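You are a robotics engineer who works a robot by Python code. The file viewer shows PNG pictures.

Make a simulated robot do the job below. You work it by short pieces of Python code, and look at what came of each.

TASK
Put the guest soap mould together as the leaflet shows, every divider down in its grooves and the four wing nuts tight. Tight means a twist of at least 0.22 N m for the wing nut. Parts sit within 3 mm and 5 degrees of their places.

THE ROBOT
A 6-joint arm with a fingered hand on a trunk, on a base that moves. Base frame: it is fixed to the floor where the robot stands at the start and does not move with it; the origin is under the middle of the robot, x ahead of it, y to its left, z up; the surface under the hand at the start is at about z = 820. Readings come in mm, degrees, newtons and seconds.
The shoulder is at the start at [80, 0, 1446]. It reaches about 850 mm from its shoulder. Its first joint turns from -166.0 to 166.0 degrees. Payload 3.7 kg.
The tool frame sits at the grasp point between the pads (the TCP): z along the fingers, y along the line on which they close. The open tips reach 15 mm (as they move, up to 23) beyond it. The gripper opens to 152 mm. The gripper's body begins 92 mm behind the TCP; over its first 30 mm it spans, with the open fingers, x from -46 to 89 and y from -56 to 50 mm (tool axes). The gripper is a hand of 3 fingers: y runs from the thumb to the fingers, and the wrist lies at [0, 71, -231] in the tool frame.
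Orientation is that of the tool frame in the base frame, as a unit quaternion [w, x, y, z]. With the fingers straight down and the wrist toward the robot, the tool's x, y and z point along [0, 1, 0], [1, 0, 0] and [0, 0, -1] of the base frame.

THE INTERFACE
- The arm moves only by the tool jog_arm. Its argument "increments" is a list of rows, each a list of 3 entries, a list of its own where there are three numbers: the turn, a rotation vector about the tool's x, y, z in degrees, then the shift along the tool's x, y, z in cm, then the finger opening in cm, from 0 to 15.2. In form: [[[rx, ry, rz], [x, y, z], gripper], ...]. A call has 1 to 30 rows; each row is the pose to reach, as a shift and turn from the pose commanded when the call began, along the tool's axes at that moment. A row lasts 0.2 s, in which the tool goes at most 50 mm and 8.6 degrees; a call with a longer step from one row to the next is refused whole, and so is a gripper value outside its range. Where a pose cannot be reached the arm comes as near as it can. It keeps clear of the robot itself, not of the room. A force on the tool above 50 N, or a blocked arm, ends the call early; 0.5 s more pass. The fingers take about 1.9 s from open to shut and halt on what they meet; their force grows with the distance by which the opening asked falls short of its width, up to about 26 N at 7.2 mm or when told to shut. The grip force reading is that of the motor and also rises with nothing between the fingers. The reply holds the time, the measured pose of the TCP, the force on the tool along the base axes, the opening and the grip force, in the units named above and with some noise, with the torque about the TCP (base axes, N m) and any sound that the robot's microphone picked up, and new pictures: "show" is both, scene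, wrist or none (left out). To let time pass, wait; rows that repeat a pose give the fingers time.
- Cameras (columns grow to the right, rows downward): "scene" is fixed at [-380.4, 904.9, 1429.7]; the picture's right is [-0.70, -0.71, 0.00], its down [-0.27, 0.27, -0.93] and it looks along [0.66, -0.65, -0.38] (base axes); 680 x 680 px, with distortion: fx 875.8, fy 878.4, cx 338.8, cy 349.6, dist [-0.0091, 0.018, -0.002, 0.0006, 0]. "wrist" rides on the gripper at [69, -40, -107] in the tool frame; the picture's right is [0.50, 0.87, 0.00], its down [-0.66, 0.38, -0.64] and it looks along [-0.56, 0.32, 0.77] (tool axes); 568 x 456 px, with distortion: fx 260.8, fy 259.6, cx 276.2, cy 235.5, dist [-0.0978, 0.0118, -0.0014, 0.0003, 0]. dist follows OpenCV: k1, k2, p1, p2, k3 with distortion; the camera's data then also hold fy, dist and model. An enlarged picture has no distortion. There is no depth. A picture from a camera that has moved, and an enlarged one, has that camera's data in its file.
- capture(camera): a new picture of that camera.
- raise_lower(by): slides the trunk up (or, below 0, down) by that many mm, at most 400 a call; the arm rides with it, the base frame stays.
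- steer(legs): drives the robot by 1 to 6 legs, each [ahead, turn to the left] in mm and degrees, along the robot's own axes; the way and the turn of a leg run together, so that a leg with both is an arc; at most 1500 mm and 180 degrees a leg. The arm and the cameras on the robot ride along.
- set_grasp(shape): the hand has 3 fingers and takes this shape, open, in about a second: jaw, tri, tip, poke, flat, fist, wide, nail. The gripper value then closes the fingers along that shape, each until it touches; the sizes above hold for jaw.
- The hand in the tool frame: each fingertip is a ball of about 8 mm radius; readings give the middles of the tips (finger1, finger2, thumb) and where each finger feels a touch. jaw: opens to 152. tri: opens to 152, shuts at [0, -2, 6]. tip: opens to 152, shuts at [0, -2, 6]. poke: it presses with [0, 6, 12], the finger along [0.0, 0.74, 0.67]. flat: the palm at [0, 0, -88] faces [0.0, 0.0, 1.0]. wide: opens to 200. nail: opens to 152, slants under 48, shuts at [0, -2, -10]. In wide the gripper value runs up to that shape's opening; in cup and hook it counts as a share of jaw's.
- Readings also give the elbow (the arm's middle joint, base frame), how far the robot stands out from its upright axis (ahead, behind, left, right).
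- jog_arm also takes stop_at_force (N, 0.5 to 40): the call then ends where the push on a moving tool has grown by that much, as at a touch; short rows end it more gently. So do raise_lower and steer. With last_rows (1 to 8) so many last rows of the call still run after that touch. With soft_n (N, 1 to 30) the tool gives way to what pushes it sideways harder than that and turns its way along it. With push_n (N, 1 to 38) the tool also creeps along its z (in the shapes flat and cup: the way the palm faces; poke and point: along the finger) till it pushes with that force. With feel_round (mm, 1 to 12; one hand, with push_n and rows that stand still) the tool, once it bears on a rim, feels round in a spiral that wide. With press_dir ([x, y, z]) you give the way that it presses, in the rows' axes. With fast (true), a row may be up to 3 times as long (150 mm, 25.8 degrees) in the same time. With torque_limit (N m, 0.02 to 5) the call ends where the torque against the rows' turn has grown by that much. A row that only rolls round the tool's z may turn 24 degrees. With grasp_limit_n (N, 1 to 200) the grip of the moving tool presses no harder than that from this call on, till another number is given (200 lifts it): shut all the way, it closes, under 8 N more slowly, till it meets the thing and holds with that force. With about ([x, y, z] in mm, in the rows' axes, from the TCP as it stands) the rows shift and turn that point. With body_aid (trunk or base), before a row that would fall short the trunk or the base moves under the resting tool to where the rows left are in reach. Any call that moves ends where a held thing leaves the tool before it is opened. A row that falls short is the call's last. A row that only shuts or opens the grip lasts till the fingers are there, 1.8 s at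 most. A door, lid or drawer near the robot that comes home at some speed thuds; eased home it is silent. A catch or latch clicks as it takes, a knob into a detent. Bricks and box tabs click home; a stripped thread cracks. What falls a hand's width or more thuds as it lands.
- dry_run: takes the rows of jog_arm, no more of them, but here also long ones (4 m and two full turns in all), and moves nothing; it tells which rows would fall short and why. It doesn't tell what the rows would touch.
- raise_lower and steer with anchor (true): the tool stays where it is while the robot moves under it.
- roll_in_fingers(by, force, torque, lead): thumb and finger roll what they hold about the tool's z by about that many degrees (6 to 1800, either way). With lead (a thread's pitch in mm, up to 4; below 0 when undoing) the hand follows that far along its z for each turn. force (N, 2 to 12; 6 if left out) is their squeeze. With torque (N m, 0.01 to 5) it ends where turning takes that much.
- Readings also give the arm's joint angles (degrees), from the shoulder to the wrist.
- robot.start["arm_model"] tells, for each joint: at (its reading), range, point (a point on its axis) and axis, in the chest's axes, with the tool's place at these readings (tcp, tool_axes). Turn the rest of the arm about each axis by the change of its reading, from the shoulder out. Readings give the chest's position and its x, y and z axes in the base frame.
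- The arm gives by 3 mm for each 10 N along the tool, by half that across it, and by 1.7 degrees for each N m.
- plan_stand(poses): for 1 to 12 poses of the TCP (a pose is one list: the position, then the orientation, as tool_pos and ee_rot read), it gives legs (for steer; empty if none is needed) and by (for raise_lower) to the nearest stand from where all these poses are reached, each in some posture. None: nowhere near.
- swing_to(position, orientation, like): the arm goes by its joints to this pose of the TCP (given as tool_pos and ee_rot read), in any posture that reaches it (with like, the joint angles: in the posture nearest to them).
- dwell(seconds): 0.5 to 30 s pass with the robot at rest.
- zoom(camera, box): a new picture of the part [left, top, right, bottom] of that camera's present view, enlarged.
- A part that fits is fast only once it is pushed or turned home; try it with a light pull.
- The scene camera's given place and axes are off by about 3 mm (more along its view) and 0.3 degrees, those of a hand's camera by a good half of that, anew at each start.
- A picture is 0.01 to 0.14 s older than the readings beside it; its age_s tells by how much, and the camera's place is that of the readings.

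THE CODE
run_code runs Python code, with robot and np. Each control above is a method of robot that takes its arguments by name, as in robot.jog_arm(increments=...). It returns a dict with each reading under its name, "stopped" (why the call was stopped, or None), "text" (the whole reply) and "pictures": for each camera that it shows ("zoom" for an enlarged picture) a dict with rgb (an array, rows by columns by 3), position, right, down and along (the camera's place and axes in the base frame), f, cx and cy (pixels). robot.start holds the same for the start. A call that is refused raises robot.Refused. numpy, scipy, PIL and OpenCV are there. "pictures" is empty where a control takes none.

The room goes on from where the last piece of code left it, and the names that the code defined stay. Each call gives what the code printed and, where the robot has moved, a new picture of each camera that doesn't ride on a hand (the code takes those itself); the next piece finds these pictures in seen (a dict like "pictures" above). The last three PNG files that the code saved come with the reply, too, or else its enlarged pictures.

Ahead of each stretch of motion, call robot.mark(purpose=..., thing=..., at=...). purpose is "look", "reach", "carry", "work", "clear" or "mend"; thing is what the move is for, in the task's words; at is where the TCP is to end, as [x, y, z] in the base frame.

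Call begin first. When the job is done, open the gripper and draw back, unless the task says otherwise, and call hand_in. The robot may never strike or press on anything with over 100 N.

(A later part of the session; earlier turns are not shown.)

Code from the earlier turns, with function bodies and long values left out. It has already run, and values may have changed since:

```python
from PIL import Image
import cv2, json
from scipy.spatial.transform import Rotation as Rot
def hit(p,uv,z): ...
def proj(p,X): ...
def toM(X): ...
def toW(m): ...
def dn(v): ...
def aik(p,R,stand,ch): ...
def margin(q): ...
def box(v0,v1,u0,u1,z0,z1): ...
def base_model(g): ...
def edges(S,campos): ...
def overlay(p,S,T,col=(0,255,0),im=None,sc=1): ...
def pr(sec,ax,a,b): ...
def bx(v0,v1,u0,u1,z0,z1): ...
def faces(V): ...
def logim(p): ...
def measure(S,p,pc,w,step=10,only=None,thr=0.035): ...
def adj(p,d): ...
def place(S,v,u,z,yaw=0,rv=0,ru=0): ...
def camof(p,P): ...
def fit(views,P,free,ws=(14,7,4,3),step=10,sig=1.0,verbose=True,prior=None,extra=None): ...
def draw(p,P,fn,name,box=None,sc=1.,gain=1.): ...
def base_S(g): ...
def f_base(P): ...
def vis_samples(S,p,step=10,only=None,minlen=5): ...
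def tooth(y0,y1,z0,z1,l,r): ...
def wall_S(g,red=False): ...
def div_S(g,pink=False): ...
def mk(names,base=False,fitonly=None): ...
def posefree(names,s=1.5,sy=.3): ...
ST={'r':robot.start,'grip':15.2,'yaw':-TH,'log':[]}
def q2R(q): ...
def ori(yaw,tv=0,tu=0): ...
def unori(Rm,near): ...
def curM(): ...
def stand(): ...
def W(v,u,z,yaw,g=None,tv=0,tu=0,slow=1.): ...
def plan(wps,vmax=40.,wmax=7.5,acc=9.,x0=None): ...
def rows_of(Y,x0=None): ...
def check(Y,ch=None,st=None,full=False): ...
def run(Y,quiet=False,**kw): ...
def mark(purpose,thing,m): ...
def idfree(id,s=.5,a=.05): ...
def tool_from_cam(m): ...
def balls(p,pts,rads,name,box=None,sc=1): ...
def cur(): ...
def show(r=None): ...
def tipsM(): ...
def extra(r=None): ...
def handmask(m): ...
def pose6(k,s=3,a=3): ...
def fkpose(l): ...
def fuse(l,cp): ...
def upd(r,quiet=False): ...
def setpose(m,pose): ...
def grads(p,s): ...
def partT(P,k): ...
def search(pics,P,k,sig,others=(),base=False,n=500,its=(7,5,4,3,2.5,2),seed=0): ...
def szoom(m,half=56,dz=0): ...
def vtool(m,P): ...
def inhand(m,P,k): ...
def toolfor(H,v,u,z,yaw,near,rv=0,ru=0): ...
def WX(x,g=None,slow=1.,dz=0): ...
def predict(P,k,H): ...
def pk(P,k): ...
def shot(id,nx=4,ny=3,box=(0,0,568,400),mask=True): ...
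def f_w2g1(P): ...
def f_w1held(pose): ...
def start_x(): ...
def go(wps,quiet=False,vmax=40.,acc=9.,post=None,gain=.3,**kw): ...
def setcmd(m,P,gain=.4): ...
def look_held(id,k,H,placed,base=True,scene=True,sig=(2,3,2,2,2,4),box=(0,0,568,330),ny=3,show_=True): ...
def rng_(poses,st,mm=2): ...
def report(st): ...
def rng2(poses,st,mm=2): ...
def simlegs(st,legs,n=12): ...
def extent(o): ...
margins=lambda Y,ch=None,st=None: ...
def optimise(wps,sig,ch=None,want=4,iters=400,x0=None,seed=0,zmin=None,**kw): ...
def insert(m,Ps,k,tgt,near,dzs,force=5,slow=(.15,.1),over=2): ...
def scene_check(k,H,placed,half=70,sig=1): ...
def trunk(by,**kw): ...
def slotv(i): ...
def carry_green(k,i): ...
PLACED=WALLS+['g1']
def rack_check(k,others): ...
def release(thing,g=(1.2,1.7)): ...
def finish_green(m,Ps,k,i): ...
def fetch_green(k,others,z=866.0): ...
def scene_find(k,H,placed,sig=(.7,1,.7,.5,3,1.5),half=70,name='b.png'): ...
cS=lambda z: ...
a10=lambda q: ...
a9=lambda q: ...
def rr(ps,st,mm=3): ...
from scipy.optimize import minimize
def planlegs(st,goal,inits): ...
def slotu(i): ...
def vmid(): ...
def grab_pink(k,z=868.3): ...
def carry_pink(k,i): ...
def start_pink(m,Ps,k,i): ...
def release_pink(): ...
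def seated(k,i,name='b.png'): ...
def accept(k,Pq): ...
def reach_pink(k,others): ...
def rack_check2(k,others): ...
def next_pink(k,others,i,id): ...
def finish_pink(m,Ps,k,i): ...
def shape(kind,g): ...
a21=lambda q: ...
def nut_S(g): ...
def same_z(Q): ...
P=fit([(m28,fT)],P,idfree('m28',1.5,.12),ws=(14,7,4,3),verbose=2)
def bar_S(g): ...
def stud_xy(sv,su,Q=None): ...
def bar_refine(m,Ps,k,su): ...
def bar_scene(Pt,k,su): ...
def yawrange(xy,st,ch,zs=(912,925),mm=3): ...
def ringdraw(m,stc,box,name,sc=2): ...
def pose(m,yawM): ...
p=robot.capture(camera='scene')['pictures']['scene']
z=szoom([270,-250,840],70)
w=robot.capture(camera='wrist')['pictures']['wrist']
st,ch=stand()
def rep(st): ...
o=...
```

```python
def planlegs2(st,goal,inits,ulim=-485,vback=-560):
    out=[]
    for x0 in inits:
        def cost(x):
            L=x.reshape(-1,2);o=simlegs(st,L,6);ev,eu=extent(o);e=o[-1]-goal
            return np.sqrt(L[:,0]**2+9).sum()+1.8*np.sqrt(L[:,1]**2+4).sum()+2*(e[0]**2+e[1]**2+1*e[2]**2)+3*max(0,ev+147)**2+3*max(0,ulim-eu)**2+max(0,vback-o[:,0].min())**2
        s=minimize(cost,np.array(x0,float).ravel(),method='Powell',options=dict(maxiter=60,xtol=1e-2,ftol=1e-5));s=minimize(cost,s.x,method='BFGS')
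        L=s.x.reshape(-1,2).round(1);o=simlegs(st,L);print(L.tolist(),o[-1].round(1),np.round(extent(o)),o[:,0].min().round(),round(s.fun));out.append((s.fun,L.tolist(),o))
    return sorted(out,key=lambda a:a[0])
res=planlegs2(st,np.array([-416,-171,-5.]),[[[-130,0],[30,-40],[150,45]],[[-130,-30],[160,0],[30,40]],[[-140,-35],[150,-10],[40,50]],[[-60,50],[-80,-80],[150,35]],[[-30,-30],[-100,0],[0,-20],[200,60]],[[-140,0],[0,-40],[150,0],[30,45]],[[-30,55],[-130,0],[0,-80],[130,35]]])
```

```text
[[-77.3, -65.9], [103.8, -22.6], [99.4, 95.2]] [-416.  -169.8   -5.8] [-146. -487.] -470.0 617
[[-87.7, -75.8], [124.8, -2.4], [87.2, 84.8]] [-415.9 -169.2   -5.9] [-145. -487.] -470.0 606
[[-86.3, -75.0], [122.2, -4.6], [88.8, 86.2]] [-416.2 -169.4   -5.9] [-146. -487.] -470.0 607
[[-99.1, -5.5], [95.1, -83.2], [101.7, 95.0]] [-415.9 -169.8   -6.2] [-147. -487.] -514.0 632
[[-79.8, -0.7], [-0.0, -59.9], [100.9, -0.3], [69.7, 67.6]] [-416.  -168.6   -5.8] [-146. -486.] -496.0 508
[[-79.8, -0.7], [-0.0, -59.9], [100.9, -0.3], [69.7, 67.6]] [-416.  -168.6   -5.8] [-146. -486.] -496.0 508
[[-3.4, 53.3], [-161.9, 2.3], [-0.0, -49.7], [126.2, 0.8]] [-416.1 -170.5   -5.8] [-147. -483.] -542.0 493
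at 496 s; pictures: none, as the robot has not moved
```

```python
z=robot.zoom(camera='wrist',box=[130,240,400,456])['pictures']['zoom']
im=np.ascontiguousarray(np.clip(z['rgb']*1.5,0,255).astype(np.uint8));sc=2;im=cv2.resize(im,None,fx=sc,fy=sc,interpolation=cv2.INTER_CUBIC)
for (cv_,cu_),col in (((-496,-32),(255,255,0)),((-542,-160),(255,0,255)),((-416,-170),(0,255,255))):
    a=np.radians(np.arange(0,360,4));X=np.array([toW([cv_+268*np.cos(t),cu_+268*np.sin(t),0]) for t in a])
    for q in proj(z,X)*sc: cv2.circle(im,(int(q[0]),int(q[1])),2,col,-1)
Image.fromarray(im).save('a.png')
```

```text
at 496 s; pictures: a.png
```

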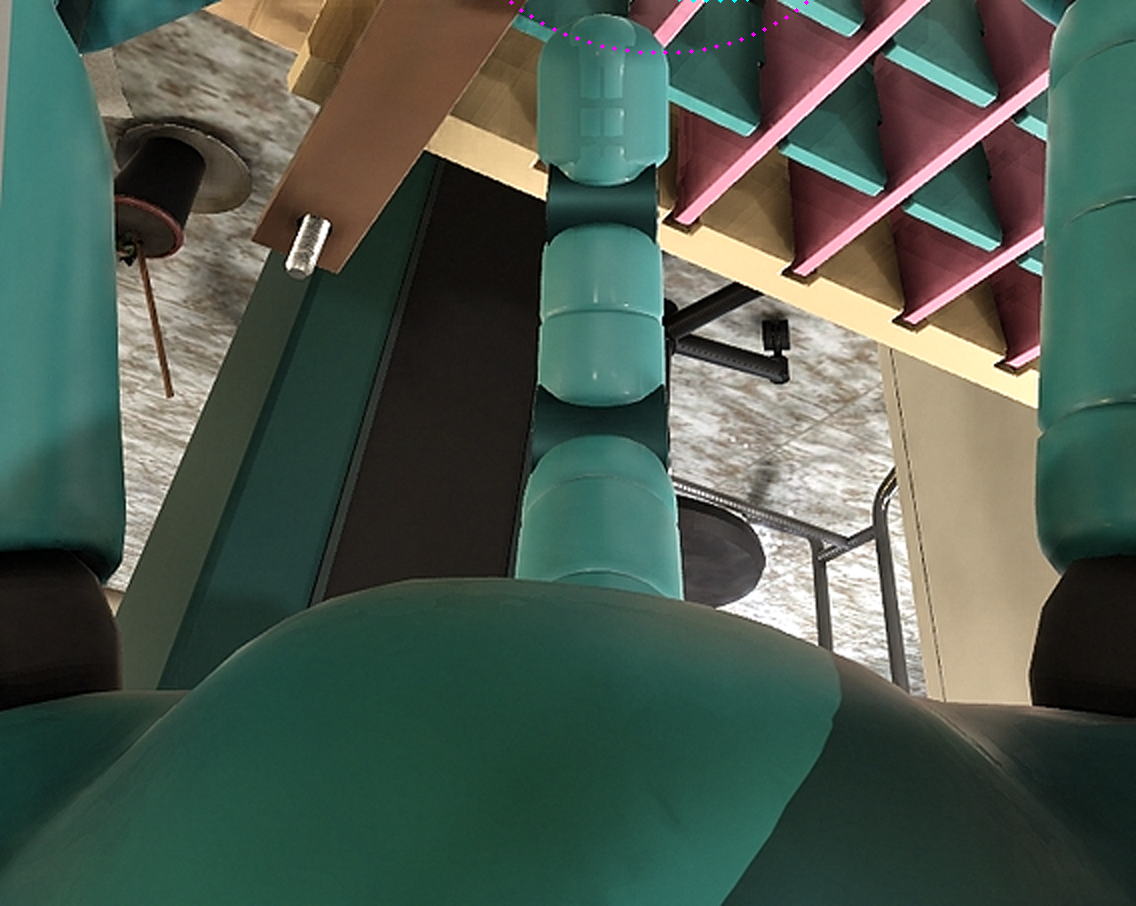

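```python
for uv,zz in (((775,335),25),((672,335),90),((720,550),480),((185,170),0),((885,350),0)):
    print(uv,toM(hit(z,(uv[0]/2,uv[1]/2),zz)).round())
L5=[[-80,0],[0,-60],[101,0],[70,67.5]];o=simlegs(st,L5)
for park in ([60,-20,945,-120,0,0],[70,-40,945,-125,0,0],[50,0,945,-115,0,0],[90,-60,945,-130,0,0]):
    print(park,[round(margin(aik(park[:3],ori(*park[3:]),s_,ch))) for s_ in o[::3]])
```

```text
(775, 335) [-1230.  -851.    25.]
(672, 335) [-1255.  -644.    90.]
(720, 550) [-1112.  -647.   480.]
(185, 170) [-1459.   220.     0.]
(885, 350) [-1178. -1071.     0.]
[60, -20, 945, -120, 0, 0] [9, 10, 12, 13, 15, 17, 20, 22, 26, 26, 27, 28, 29, 26, 23, 20, 17]
[70, -40, 945, -125, 0, 0] [11, 12, 14, 15, 17, 19, 22, 24, 28, 28, 29, 29, 29, 27, 24, 20, 17]
[50, 0, 945, -115, 0, 0] [8, 9, 10, 12, 13, 15, 18, 21, 24, 24, 25, 26, 27, 25, 22, 19, 16]
[90, -60, 945, -130, 0, 0] [13, 15, 17, 19, 21, 23, 25, 28, 32, 32, 32, 31, 28, 25, 23, 22, 19]
at 496 s; pictures: none, as the robot has not moved
```

```python
mark('reach','second dark bar',[90,-60,945])
go([W(10,105,938,-93,4.1,-.5,2.5,.7),W(90,-60,945,-130,4.0)])
r=upd(robot.steer(legs=[[-80,0],[0,-60],[101,0]],anchor=True));print(stand());extra(r)
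```

```text
t 498.6 M [  89.23  -60.09  946.18 -129.8     0.22    0.11] F [-0.4  0.3 -0.4] T [-0.01  0.   -0.01] gap 40.6 gf 0.1 stop: None
  rows 10 margin 7 err [-0.77 -0.09  1.18  0.2   0.22  0.11]
t 511.8 M [  89.88  -62.51  945.14 -130.02    0.1    -0.23] F [ 0.1  1.  -1.4] T [-0.02  0.05  0.  ] gap 40.6 gf 0.0 stop: None
((np.float64(-465.97980371774014), np.float64(-127.44801699144857), np.float64(-72.07322989203243)), np.float64(1342.1))
fingertips: [[24.5, 14.2, 5.6], [-25.2, 14.0, 5.8], [0.0, -28.8, 6.3]] | joint angles: [-82.3, 38.8, 0.0, 76.0, 24.3, -82.7, 144.1]
at 512 s; pictures: scene
```

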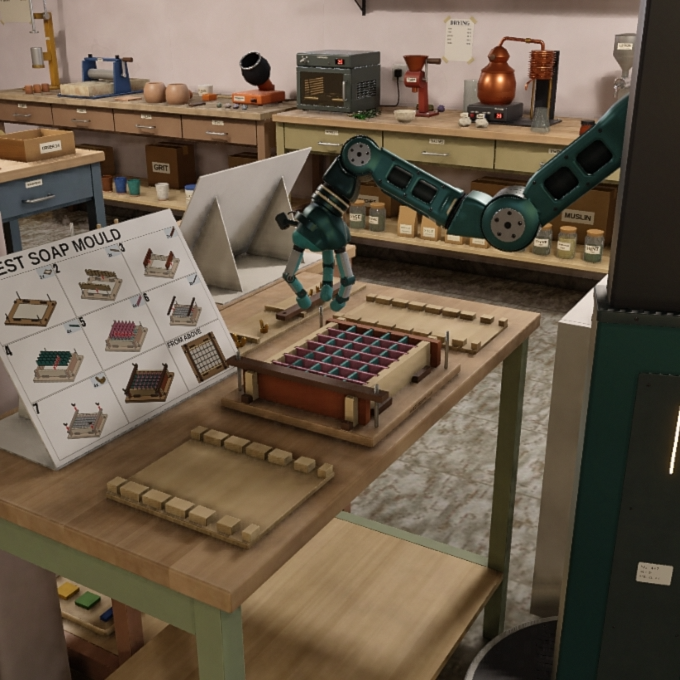

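```python
st=stand()[0]
o=simlegs(st,[[68,67]]);print(o[-1],extent(o))
r=upd(robot.steer(legs=[[68,67]],anchor=True));print(stand());extra(r);ST['chain']=curM()
rep(stand()[0])
m=shot('c2a',4,3,(0,0,568,400))
Image.fromarray(cv2.resize(m['rgb'],None,fx=.55,fy=.55,interpolation=cv2.INTER_AREA)).save('a.png')
```

```text
[-415.77 -167.49   -5.07] (np.float64(-145.3191138331702), np.float64(-485.23089459251395))
t 522.0 M [  86.6   -48.06  945.13 -128.23    0.08   -0.06] F [-0.1 -0.3  0. ] T [-0.01  0.02  0.  ] gap 40.6 gf 0.1 stop: None
((np.float64(-416.27215638904516), np.float64(-166.19811114676745), np.float64(-3.5809049092407754)), np.float64(1341.4))
fingertips: [[24.5, 14.2, 5.6], [-25.2, 14.0, 5.8], [0.0, -28.8, 6.3]] | joint angles: [-13.8, 21.9, 0.0, 107.1, 25.3, -96.2, 148.7]
stand [-416.3 -166.2   -3.6] shoulder [-336. -171.]
 B1 pick (1050, 1355)  place (1415, 1475)
  n1 (950, 1240)
  n2 (950, 1305)
  n3 (950, 1255)
  n4 (1070, 1115)
  fl [(1200, (-131, -69)), (1280, (-135, -47)), (1340, (-135, -45)), (1400, (-137, -65)), (1440, (-137, -83)), (1475, (-139, -101))]
  nl [(1200, (0, 0)), (1280, (-110, -84)), (1340, (-112, -60)), (1400, (-114, -42)), (1440, (-116, -32)), (1475, (-116, -20))]
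  fr [(1200, (-156, -142)), (1280, (-160, -106)), (1340, (-162, -90)), (1400, (-162, -72)), (1440, (-164, -50)), (1475, (-164, -54))]
  nr [(1200, (0, 0)), (1280, (0, 0)), (1340, (0, 0)), (1400, (-158, -96)), (1440, (-158, -86)), (1475, (-160, -76))]
at 522 s; pictures: scene, a.png
```

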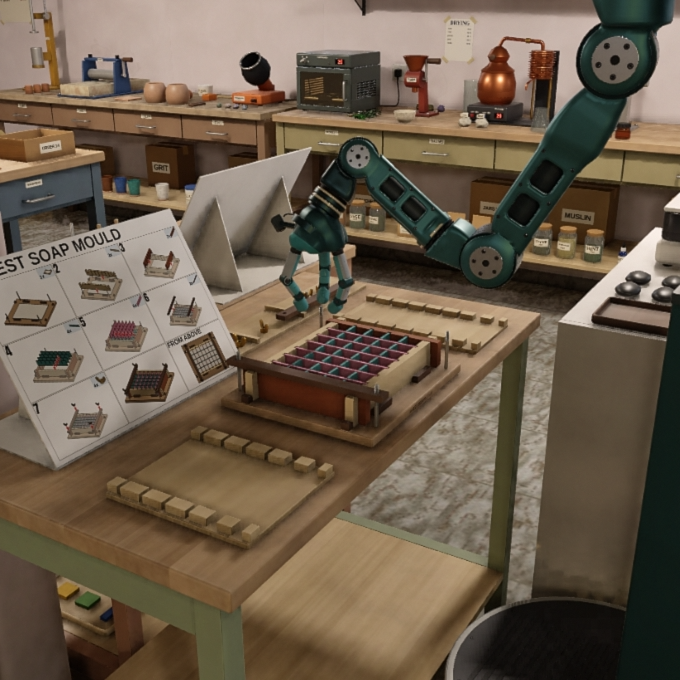

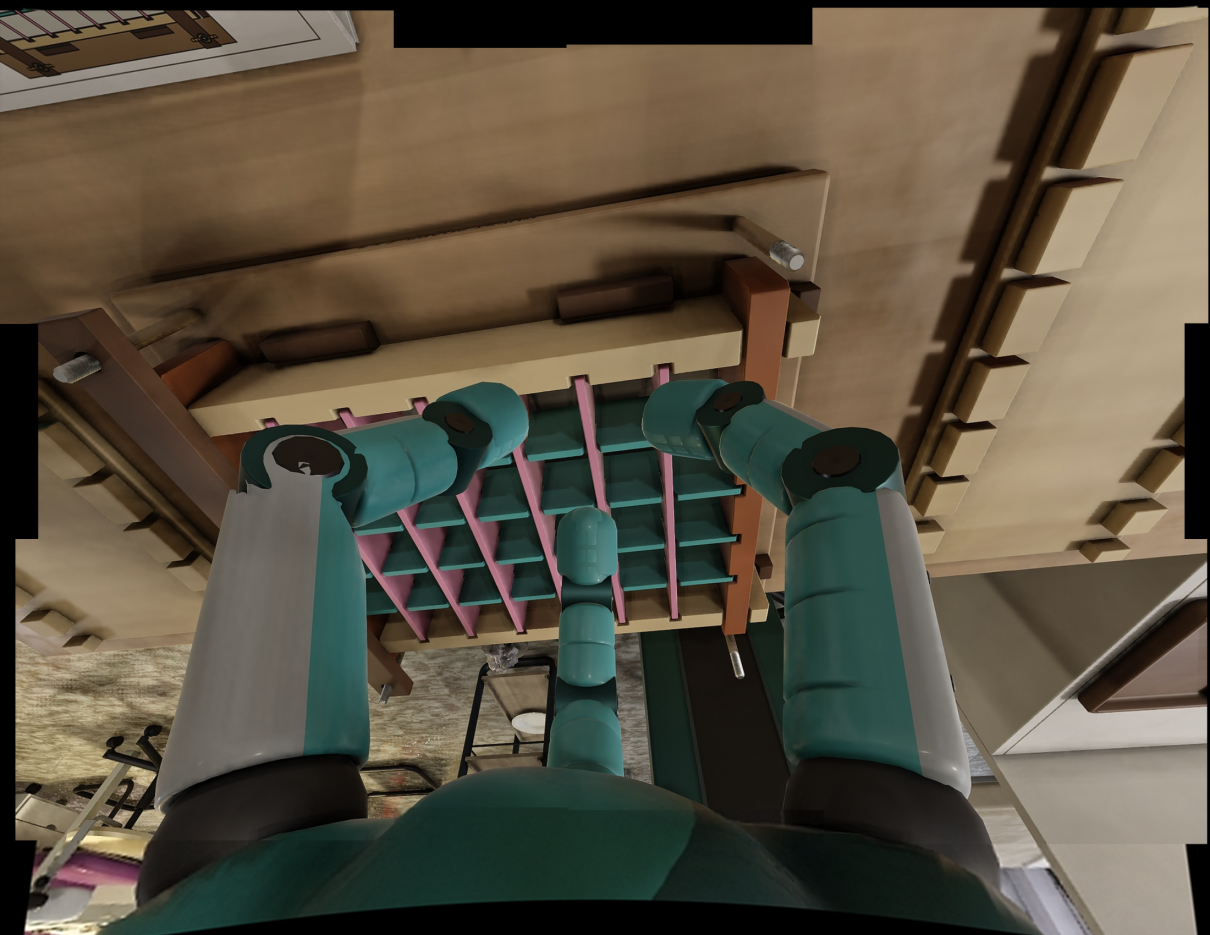

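```python
st,ch=stand()
for du in (0,16,22):
    print(du,'pick',rr([[251.2,-314.1+du,z,-179.4,0,1] for z in (847,900)],st),' place',rr([[2.7-du,-127,z,-90,-1.3,4.5] for z in (900,915,935)],st,2),rr([[2.7-du,-127,z,-90,0,0] for z in (900,915,935)],st,2))
wps=[W(190,-230,925,-165),W(251.2,-292,878,-179.4,4.0,0,1)]
Y=plan(wps,x0=start_x());check(Y,full=True)
```

```text
0 pick (1075, 1355)  place (1415, 1475) (1410, 1475)
16 pick (1155, 1360)  place (1420, 1475) (1415, 1475)
22 pick (1180, 1365)  place (1425, 1475) (1420, 1475)
[  89.  -54.  945. -129.    0.   -0.    4.] [-13.  22. 107.  25. -96. 149.] 19
[  94.  -67.  945. -132.    0.   -0.    4.] [-11.  22. 107.  25. -96. 149.] 19
[ 104.  -89.  944. -136.    0.   -0.    4.] [ -9.  23. 106.  24. -95. 150.] 20
[ 118. -118.  942. -142.    0.   -0.    4.] [ -5.  24. 104.  23. -93. 151.] 21
[ 137. -152.  939. -149.    0.   -0.    4.] [ -1.  25.  99.  21. -90. 153.] 19
[ 158. -185.  934. -155.    0.   -0.    4.] [  2.  28.  94.  19. -86. 154.] 18
[ 180. -217.  928. -162.    0.   -0.    4.] [  5.  31.  87.  17. -81. 157.] 15
[ 204. -247.  918. -169.    0.    0.    4.] [  7.  35.  77.  15. -75. 159.] 13
[ 224. -267.  903. -173.    0.    0.    4.] [  9.  38.  67.  13. -68. 161.] 11
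[ 238. -281.  890. -177.    0.    1.    4.] [  9.  42.  58.  13. -62. 162.] 10
[ 247. -289.  881. -179.    0.    1.    4.] [ 10.  44.  51.  12. -57. 162.] 10
[ 251. -292.  878. -179.    0.    1.    4.] [ 10.  46.  48.  12. -55. 163.] 9
12 rows; min margin 9.4 at row 11; max joint step 10
at 522 s; pictures: none, as the robot has not moved
```

```python
mark('reach','second dark bar',[251.2,-292,847])
go(wps)
m=shot('b1h',4,3,(0,0,568,400))
fw=mk(['B1','n3','n4'],False)
Q=fit([(m,fw)],P,idfree('b1h',.8,.1)|{'B1v':1,'B1u':1,'B1y':.5,'n3v':.7,'n3u':.7,'n3y':3,'n4v':.7,'n4u':.7,'n4y':3},ws=(10,6,4),verbose=2)
draw(m,Q,fw,'a.png',(0,0,2200,1300),.55,1.2)
```

```text
t 524.9 M [ 249.94 -291.28  875.97 -179.35   -0.34    1.21] F [-0.4 -0.7 -0.4] T [-0.01  0.02 -0.02] gap 40.6 gf 0.1 stop: None
  rows 12 margin 10 err [-1.26  0.72 -2.03  0.05 -0.34  0.21]
n,med: [(229, 0.79)]
b1h_x=0.45(0.44) b1h_y=-0.73(0.43) b1h_z=-0.50(0.48) b1h_a=0.05(0.09) b1h_b=0.03(0.10) b1h_c=0.02(0.10) B1v=257.21(0.41) B1u=-313.14(0.70) B1y=0.52(0.11) n3v=289.40(0.40) n3u=-324.93(0.41) n3y=89.17(0.44) n4v=293.93(0.42) n4u=-379.12(0.44) n4y=-77.12(1.14)
at 525 s; pictures: scene, a.png
```

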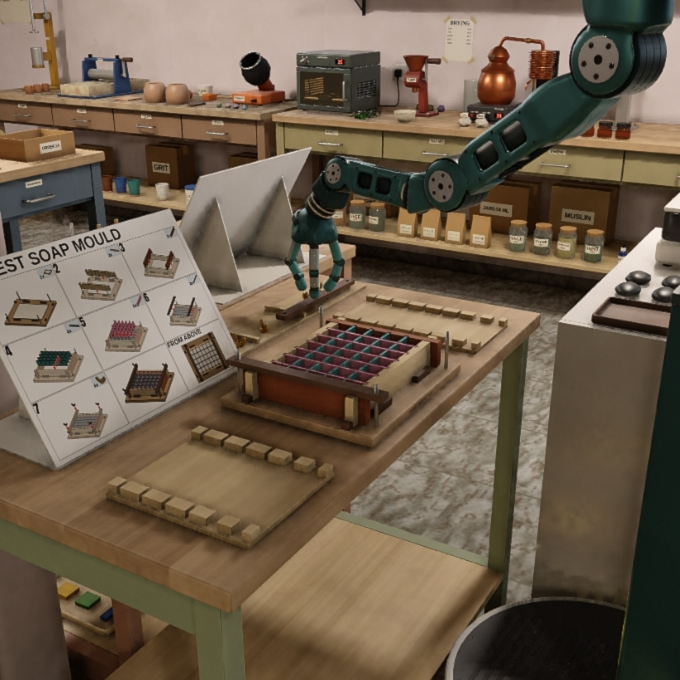

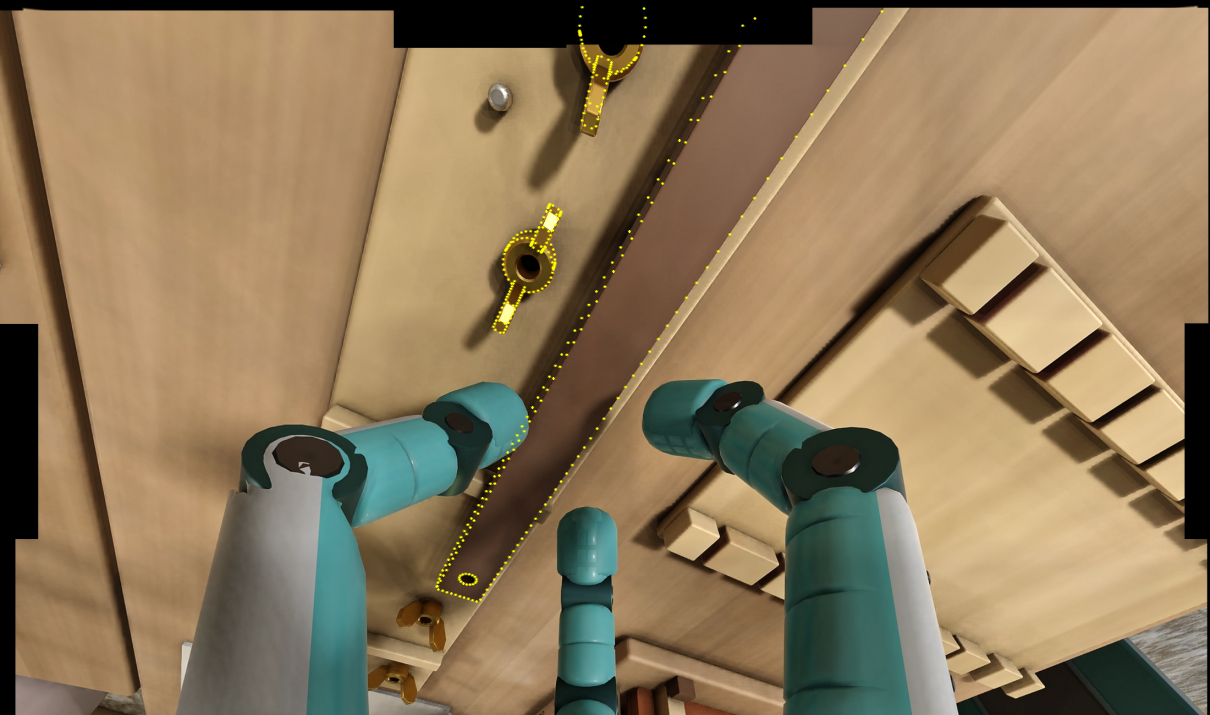

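```python
setcmd(m,Q)
P.update({k:(P[k]+Q[k])/2 for k in ('B1v','B1u','B1y','n3v','n3u','n3y','n4v','n4u','n4y')})
r=go([W(251.0,-290.5,847.3,-179.4,4.0,0,1,.35)],stop_at_force=4)
print(tipsM().round(1));extra()
```

```text
visual tool [ 249.99 -292.39  875.79 -179.35   -0.35    1.15] minus fused [ 0.05 -1.11 -0.18  0.   -0.01 -0.07] minus chain [-0.83 -0.6  -1.6   0.04 -0.25  0.08]
t 526.5 M [ 252.94 -288.79  849.1  -179.24    0.43    0.97] F [ 1.3 -0.1 -1. ] T [0.01 0.02 0.01] gap 40.6 gf 0.0 stop: None
  rows 4 margin 10 err [ 1.94  1.71  1.8   0.16  0.43 -0.03]
[[ 239.1 -313.4  843. ]
 [ 238.7 -263.7  843.6]
 [ 281.8 -288.3  843. ]]
fingertips: [[24.5, 14.2, 5.6], [-25.2, 14.0, 5.8], [0.0, -28.8, 6.3]] | joint angles: [9.7, 46.8, 0.0, 39.0, 13.4, -47.1, 160.6]
at 527 s; pictures: scene
```

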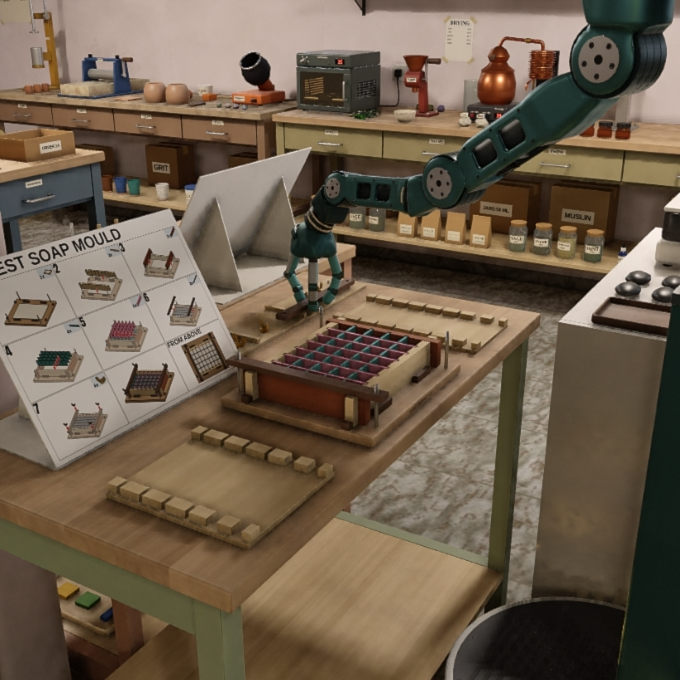

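```python
ST['chain']=curM()
x=np.array([251.3,-289.3,847.3,-179.4,0.2,1])
r=go([np.r_[x,3.6],np.r_[x,0],np.r_[x,0]],grasp_limit_n=10)
print(tipsM().round(1));extra()
m=shot('b1g',4,3,(0,0,568,400))
Ps=search([m,szoom([257,-300,845],40)],P,'B1',(1.5,1.5,1.5,1,5,1.5),n=250,its=(6,4,3,2))
Ps=fit([(m,mk(['B1'],False))],Ps,pose6('B1',2,3),ws=(5,3));draw(m,Ps,mk(['B1'],False),'a.png',(0,0,2200,1300),.55,1.2)
H=inhand(m,Ps,'B1');print(H[1],Rot.from_matrix(H[0]).as_euler('ZYX',degrees=True))
```

```text
t 528.0 M [ 250.81 -289.94  846.36 -179.73   -0.11    0.73] F [-0.5  0.3  0.5] T [-0.   -0.01  0.  ] gap 28.2 gf 9.9 stop: None
  rows 3 margin 12 err [-0.49 -0.64 -0.94 -0.33 -0.31 -0.27]
[[ 240.6 -307.3  841.3]
 [ 241.4 -274.   841. ]
 [ 275.5 -289.8  839.9]]
mean force: [-0.01, 0.19, 0.68] | fingertips: [[17.4, 10.3, 4.9], [-15.9, 9.3, 5.6], [0.1, -24.7, 6.4]] | touch: [[17.9, 3.2, 4.2], [-15.8, 2.7, 6.3], [-0.7, -18.6, 6.0]] | joint angles: [9.6, 46.8, 0.0, 38.5, 12.6, -47.0, 161.4]
n,med: [(106, 0.29)]
B1v=258.54(0.15) B1u=-311.74(1.52) B1z=836.93(0.41) B1y=-0.20(0.10) B1rv=0.86(0.32) B1ru=0.61(0.67)
[21.94 -7.64  9.14] [ -89.53   -0.49 -179.86]
at 528 s; pictures: scene, a.png
```

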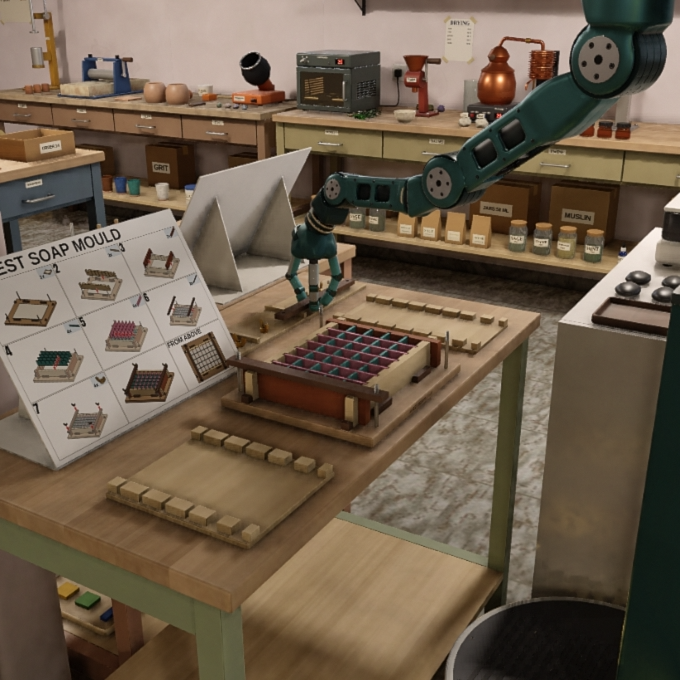

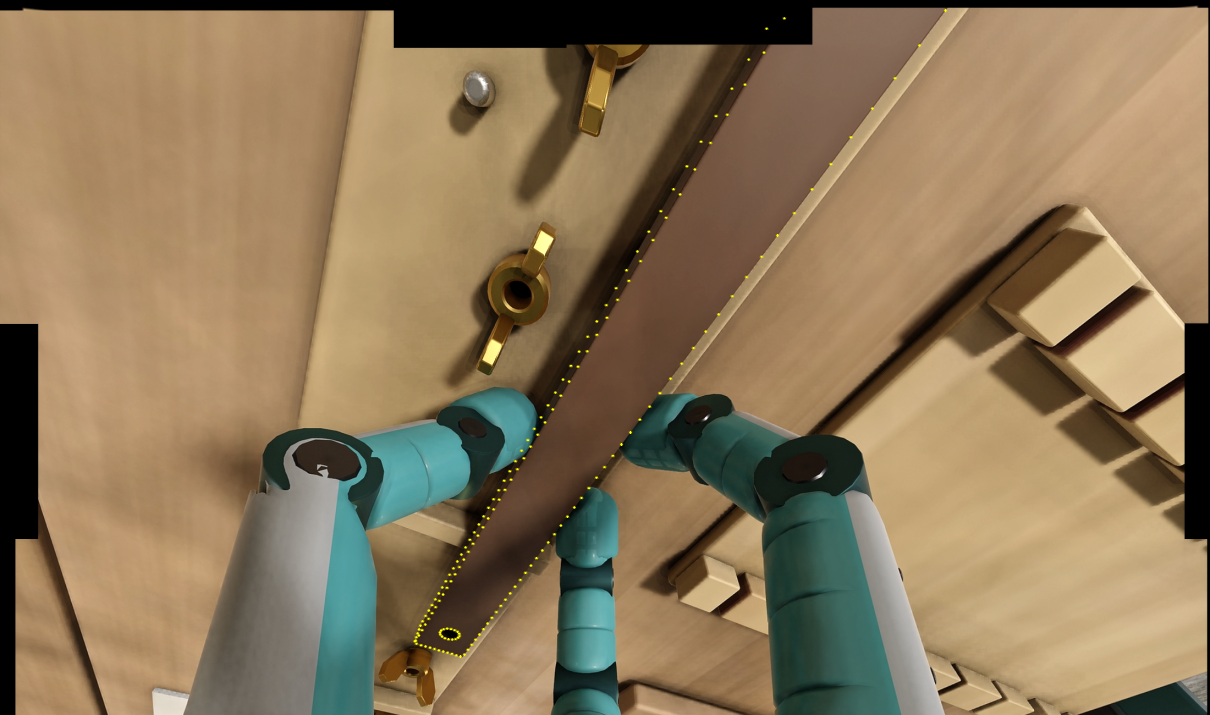

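```python
cR=(np.array(stud_xy(1,-1))+stud_xy(-1,-1))/2;print(cR)
xh=toolfor(H,cR[0],cR[1],917,90.1,-90,rv=0);print(xh)
mark('carry','second dark bar',xh)
ST['chain']=curM()
trunk(95)
x0=start_x()
wps=[W(130,-222,942,-140),WX(xh+[6,-4,8,-2,0,0]),WX(xh,slow=.4)]
Y=plan(wps,x0=x0);check(Y,full=True)
```

```text
[   2.74 -118.58]
[ -19.15 -126.52  926.02  -89.42    0.14    0.49]
t 529.6 M [ 250.68 -291.4   942.73 -179.8    -0.06    0.74] F [ 0.1  0.8 -0.4] T [ 0.    0.04 -0.04] gap 28.9 gf 10.2 stop: None
chain err [-0.13 -1.45  1.37 -0.06  0.05  0.01] ((np.float64(-415.89883910446065), np.float64(-167.5362569553513), np.float64(-3.610120895838614)), np.float64(1437.7))
[ 248. -288.  941. -179.   -0.    1.    0.] [ 10.  46.  41.  13. -48. 160.] 12
[ 240. -284.  942. -176.   -0.    1.    0.] [ 10.  43.  46.  15. -51. 158.] 14
[ 227. -277.  942. -172.   -0.    1.    0.] [ 10.  39.  53.  17. -56. 154.] 18
[ 210. -268.  942. -166.   -0.    0.    0.] [ 10.  36.  60.  20. -61. 149.] 23
[ 189. -256.  942. -159.   -0.    0.    0.] [ 10.  31.  68.  23. -66. 143.] 29
[ 167. -244.  942. -152.   -0.    0.    0.] [ 10.  28.  74.  26. -72. 138.] 34
[ 146. -231.  942. -145.   -0.    0.    0.] [ 10.  24.  80.  29. -77. 132.] 38
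[ 124. -219.  942. -138.    0.    0.    0.] [  9.  21.  85.  32. -82. 128.] 33
[ 103. -206.  942. -131.    0.    0.    0.] [  9.  19.  89.  35. -87. 123.] 28
[  82. -192.  942. -124.    0.    0.    0.] [  8.  16.  93.  37. -91. 119.] 24
[  61. -179.  941. -117.    0.    0.    0.] [  7.  14.  97.  39. -96. 115.] 19
[  40. -165.  940. -110.    0.    0.    0.] [   6.   11.  100.   40. -100.  111.] 15
[  20. -152.  938. -103.    0.    0.    0.] [   5.    9.  102.   42. -103.  107.] 12
[   3. -141.  936.  -97.    0.    0.    0.] [   3.    7.  105.   43. -106.  104.] 9
[  -9. -133.  935.  -93.    0.    0.    0.] [   2.    6.  106.   43. -108.  102.] 7
[ -16. -128.  930.  -90.    0.    0.    0.] [   1.    5.  106.   43. -109.  100.] 6
[ -19. -127.  926.  -89.    0.    0.    0.] [   1.    4.  106.   43. -108.   99.] 7
17 rows; min margin 6.4 at row 15; max joint step 8
at 530 s; pictures: scene
```

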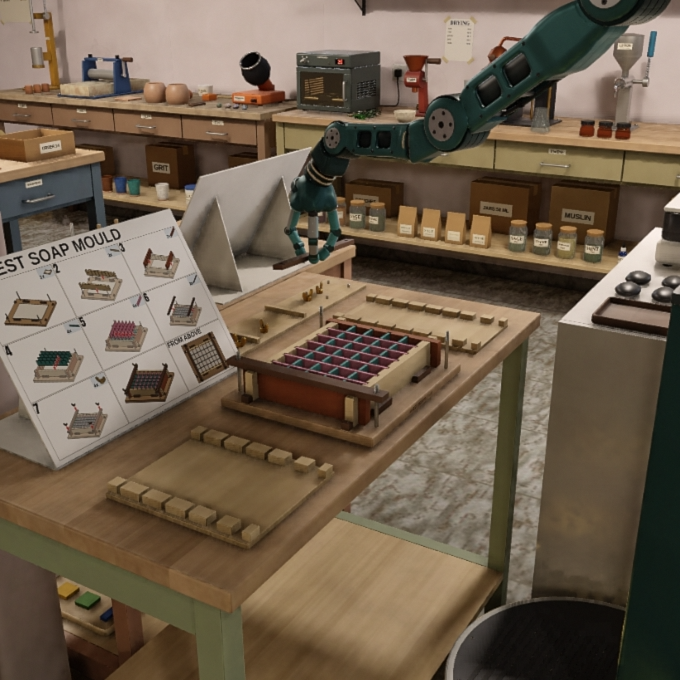

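```python
m=shot('b1l',4,3,(0,0,568,400));Pt=predict(P,'B1',H)
zs=szoom(pk(Pt,'B1')[:3],45)
Ps=search([m,zs],Pt,'B1',(1.5,1.5,1.5,1,5,2.5),n=250,its=(6,4,3,2))
Ps=fit([(m,mk(['B1'],False)),(zs,mk(['B1'],False))],Ps,pose6('B1',2,3),ws=(5,3));draw(m,Ps,mk(['B1'],False),'a.png',(0,0,2200,1300),.55,1.2);draw(zs,Ps,mk(['B1'],False),'b.png')
H=inhand(m,Ps,'B1');print(H[1],Rot.from_matrix(H[0]).as_euler('ZYX',degrees=True))
xh=toolfor(H,cR[0],cR[1],917,90.1,-90,rv=0);print(xh)
```

```text
n,med: [(97, 0.39), (208, 0.31)]
B1v=259.68(0.08) B1u=-313.53(0.40) B1z=932.42(0.08) B1y=0.44(0.05) B1rv=2.88(0.04) B1ru=6.45(0.43)
[22.3  -8.93 10.01] [ -90.15   -6.39 -177.87]
[ -19.88 -128.55  925.12  -89.94    2.11    6.39]
at 530 s; pictures: a.png, b.png
```

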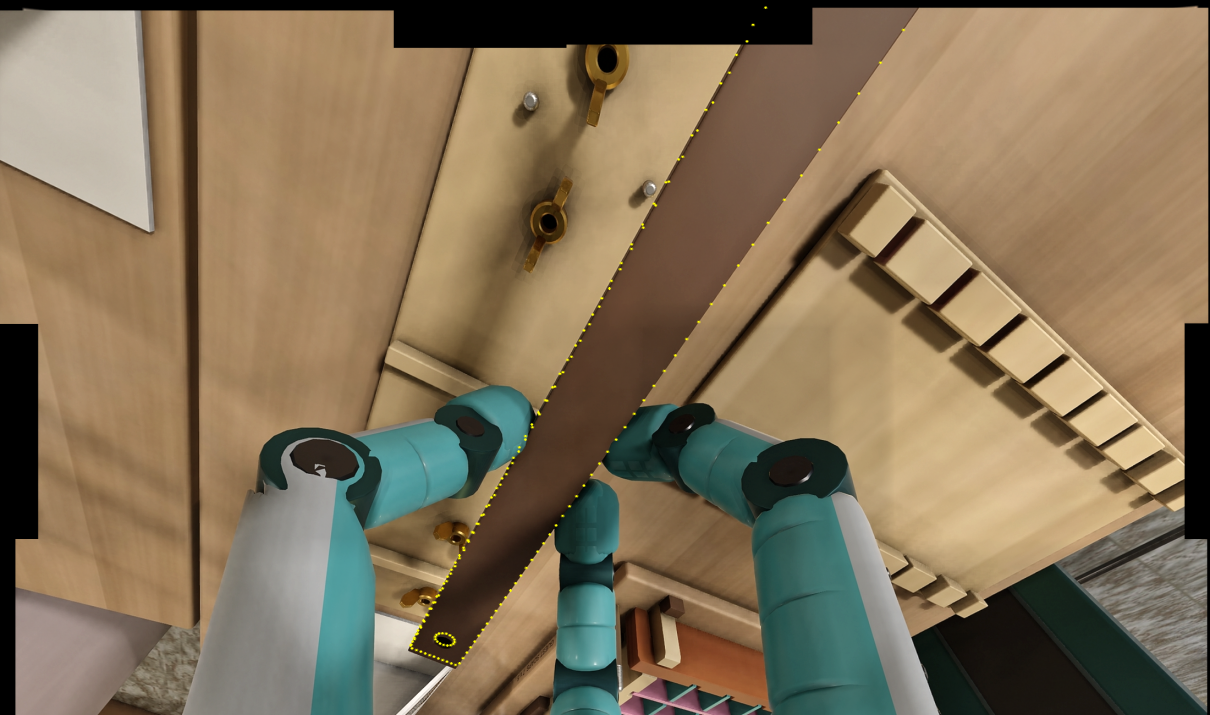

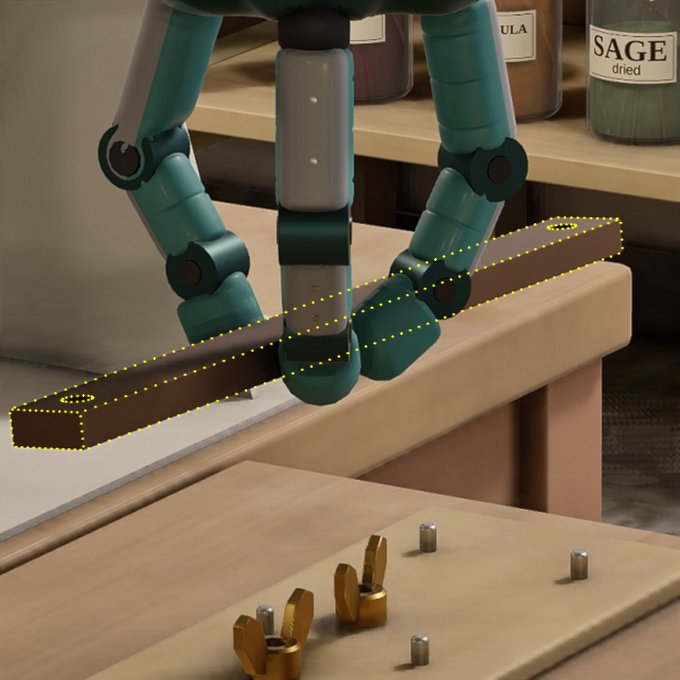

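```python
wps=[W(130,-222,942,-140,None,0,3),WX(xh+[6,-4,8,-2,0,0]),WX(xh,slow=.4)]
go(wps)
m,Ps=look_held('b1p','B1',H,PLACED,show_=False)
Pq=bar_refine(m,Ps,'B1',-1)
draw(m,Pq,mk(PLACED+['B1'],2,['B1']),'b.png',(0,0,2200,1300),.55,1.1)
```

```text
t 533.4 M [ -22.44 -130.53  927.41  -89.77    1.89    6.76] F [ 0.7 -0.3  0.4] T [0.01 0.01 0.02] gap 28.9 gf 10.1 stop: None
  rows 17 margin 7 err [-2.56 -1.98  2.29  0.16 -0.22  0.37]
n,med: [(1250, 0.8)]
b1p_x=-0.41(0.14) b1p_y=0.44(0.18) b1p_z=-0.45(0.15) b1p_a=0.06(0.06) b1p_b=0.06(0.04) b1p_c=0.00(0.03)
n,med: [(111, 0.43), (195, 0.12)]
B1v=-0.77(0.34) B1u=-119.91(0.07) B1z=920.71(0.11) B1y=90.35(0.05) B1rv=0.55(0.07) B1ru=-0.20(0.47)
pred [   0.12 -120.44  919.27   90.28    0.2    -0.36] seen [  -0.77 -119.91  920.71   90.35    0.55   -0.2 ]
n,med: [(119, 0.61), (147, 0.37), (215, 0.55)]
B1v=-0.78(0.06) B1u=-119.87(0.07) B1z=920.57(0.04) B1y=90.24(0.04) B1rv=0.61(0.01) B1ru=-0.09(0.24)
n,med: [(87, 0.48), (97, 0.42)]
bv=2.57(0.06) bu=5.84(0.09) byaw=0.10(0.01) tv=124.31(0.04)
studs [ 127.03 -118.37] [-121.55 -118.79] base shift 0.041686535277785985
at 533 s; pictures: scene, a.png, b.png
```

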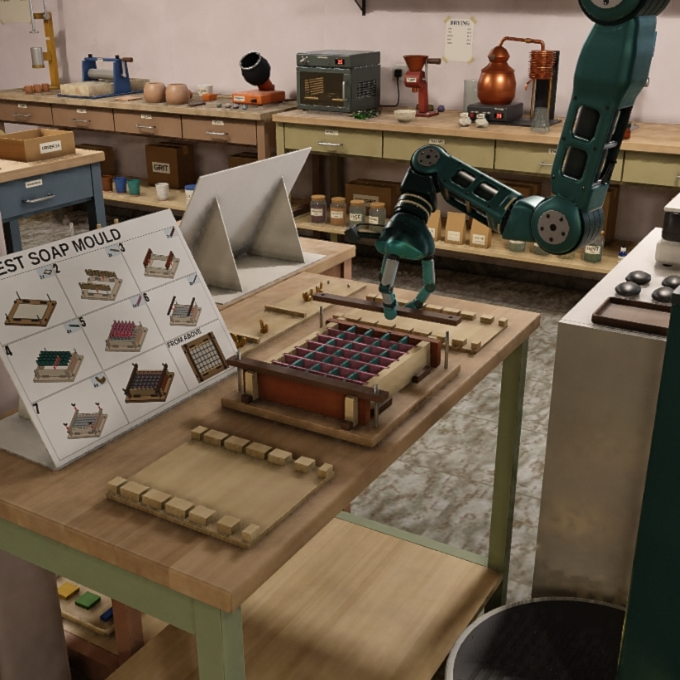

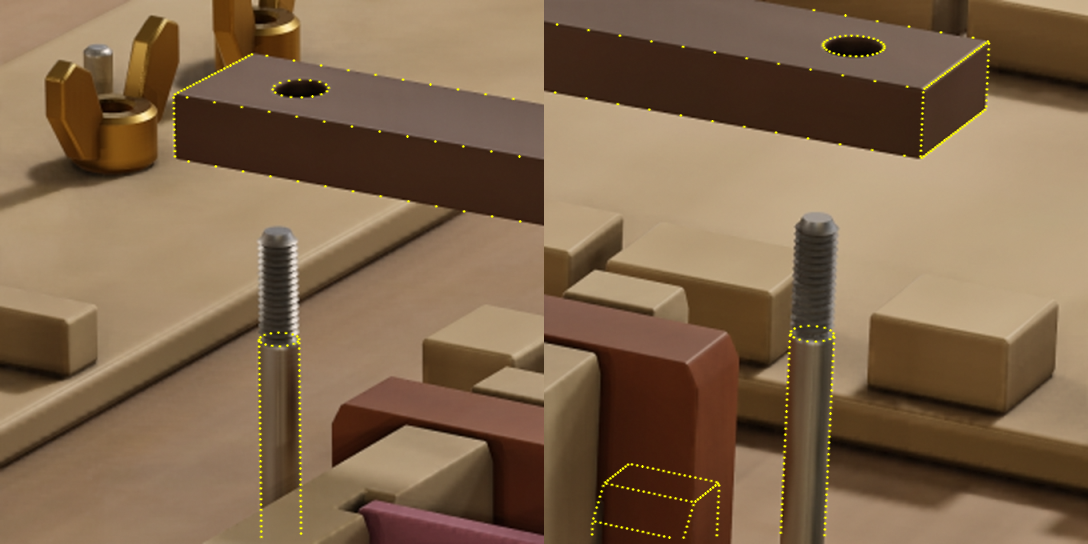

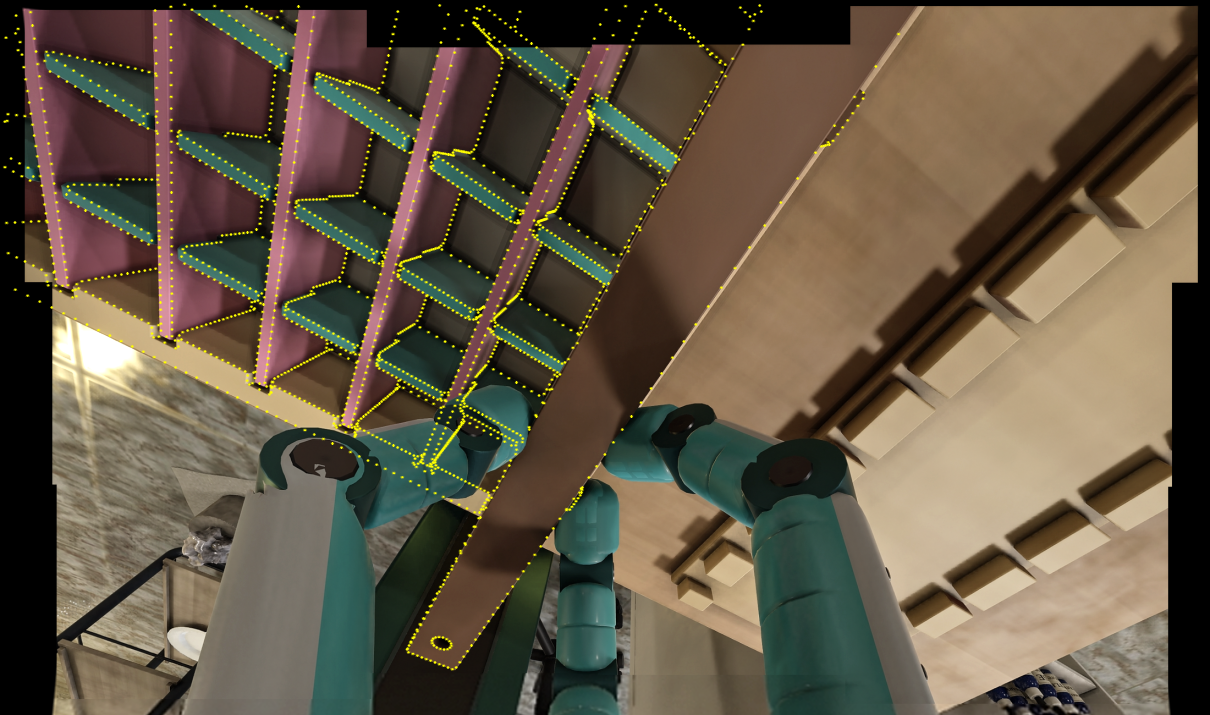

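```python
H=inhand(m,Pq,'B1');print(H[1],Rot.from_matrix(H[0]).as_euler('ZYX',degrees=True))
setcmd(m,Pq,.6)
x1=toolfor(H,cR[0],cR[1],910.5,90.1,-90);print(x1)
go([WX(x1,slow=.08)])
Pt=predict(dict(Pq,**{k:0 for k in Pq if k.startswith('b1p_')}),'B1',H);print(pk(Pt,'B1'))
Pr=bar_scene(Pt,'B1',-1)
```

```text
[21.53 -9.37  9.33] [ -90.09   -6.65 -177.4 ]
visual tool [ -22.55 -130.33  927.99  -89.74    1.96    6.75] minus fused [-0.11  0.2   0.58  0.03  0.07 -0.01] minus chain [-1.9  -1.19  2.18  0.15 -0.08  0.25]
[ -19.13 -128.98  917.7   -89.84    2.58    6.65]
t 534.6 M [ -18.36 -129.75  918.07  -89.71    2.56    6.61] F [-0.1  0.2 -1.2] T [-0.02  0.04 -0.03] gap 28.9 gf 10.1 stop: None
  rows 4 margin 7 err [ 0.77 -0.77  0.37  0.13 -0.02 -0.05]
[   3.49 -119.31  910.86   90.23    0.01    0.05]
n,med: [(150, 0.22), (218, 0.36)]
B1v=3.40(0.33) B1u=-119.44(0.65) B1z=910.92(0.26) B1y=90.31(0.07) B1rv=-0.07(0.03) B1ru=-0.06(0.22)
at 535 s; pictures: scene, a.png
```

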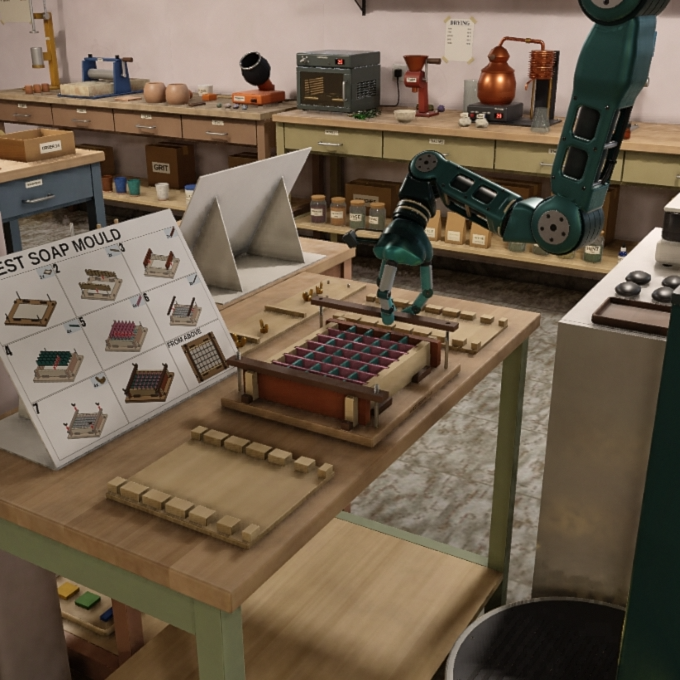

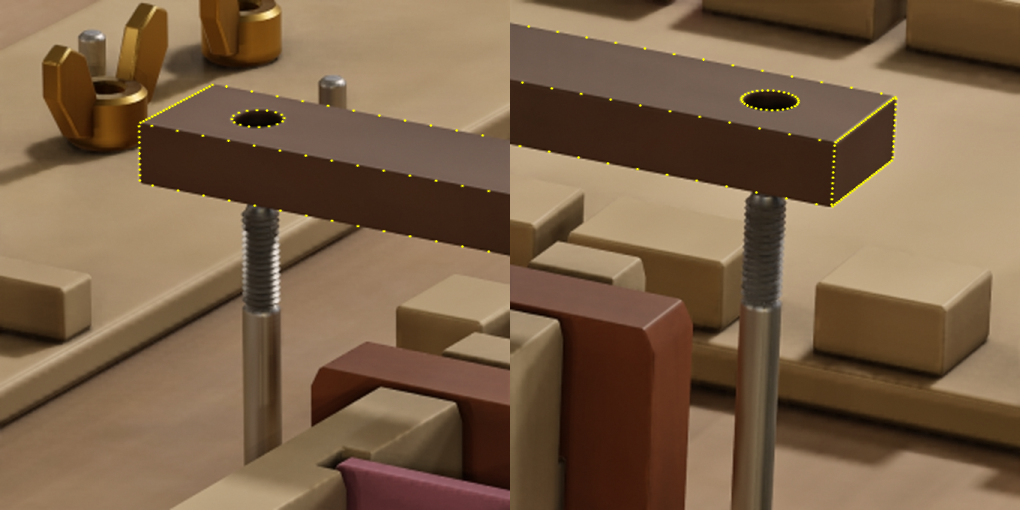

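```python
ST['chain']=ST['chain']+.6*(curM()-ST['chain'])
xa=toolfor(H,cR[0],cR[1],908.8,90.05,-90);xb=toolfor(H,cR[0],cR[1],901.5,90.05,-90)
r=go([WX(xa,slow=.05),WX(xb,slow=.04)],stop_at_force=2.5)
Pt=predict(Pr,'B1',H);print(pk(Pt,'B1'));extra()
Pr=bar_scene(Pt,'B1',-1)
```

```text
t 536.1 M [ -18.73 -128.96  909.06  -89.83    2.57    6.62] F [-0.7  0.1 -0.8] T [-0.02 -0.    0.04] gap 28.9 gf 10.2 stop: None
  rows 6 margin 9 err [ 0.41  0.    0.36  0.06 -0.02 -0.03]
[   3.14 -118.56  901.85   90.11    0.01    0.03]
fingertips: [[13.0, 7.3, 3.1], [-11.1, 7.6, 3.4], [0.0, -25.1, 6.8]] | touch: [[11.9, 1.4, 4.8], [-11.7, 0.7, 3.8], [-0.2, -21.0, 5.5]] | joint angles: [6.2, 2.5, 0.0, 101.9, 48.4, -105.1, 92.1]
n,med: [(150, 0.18), (217, 0.26)]
B1v=3.68(0.33) B1u=-120.41(0.64) B1z=900.50(0.27) B1y=90.51(0.07) B1rv=-0.18(0.03) B1ru=-0.02(0.22)
at 536 s; pictures: scene, a.png
```

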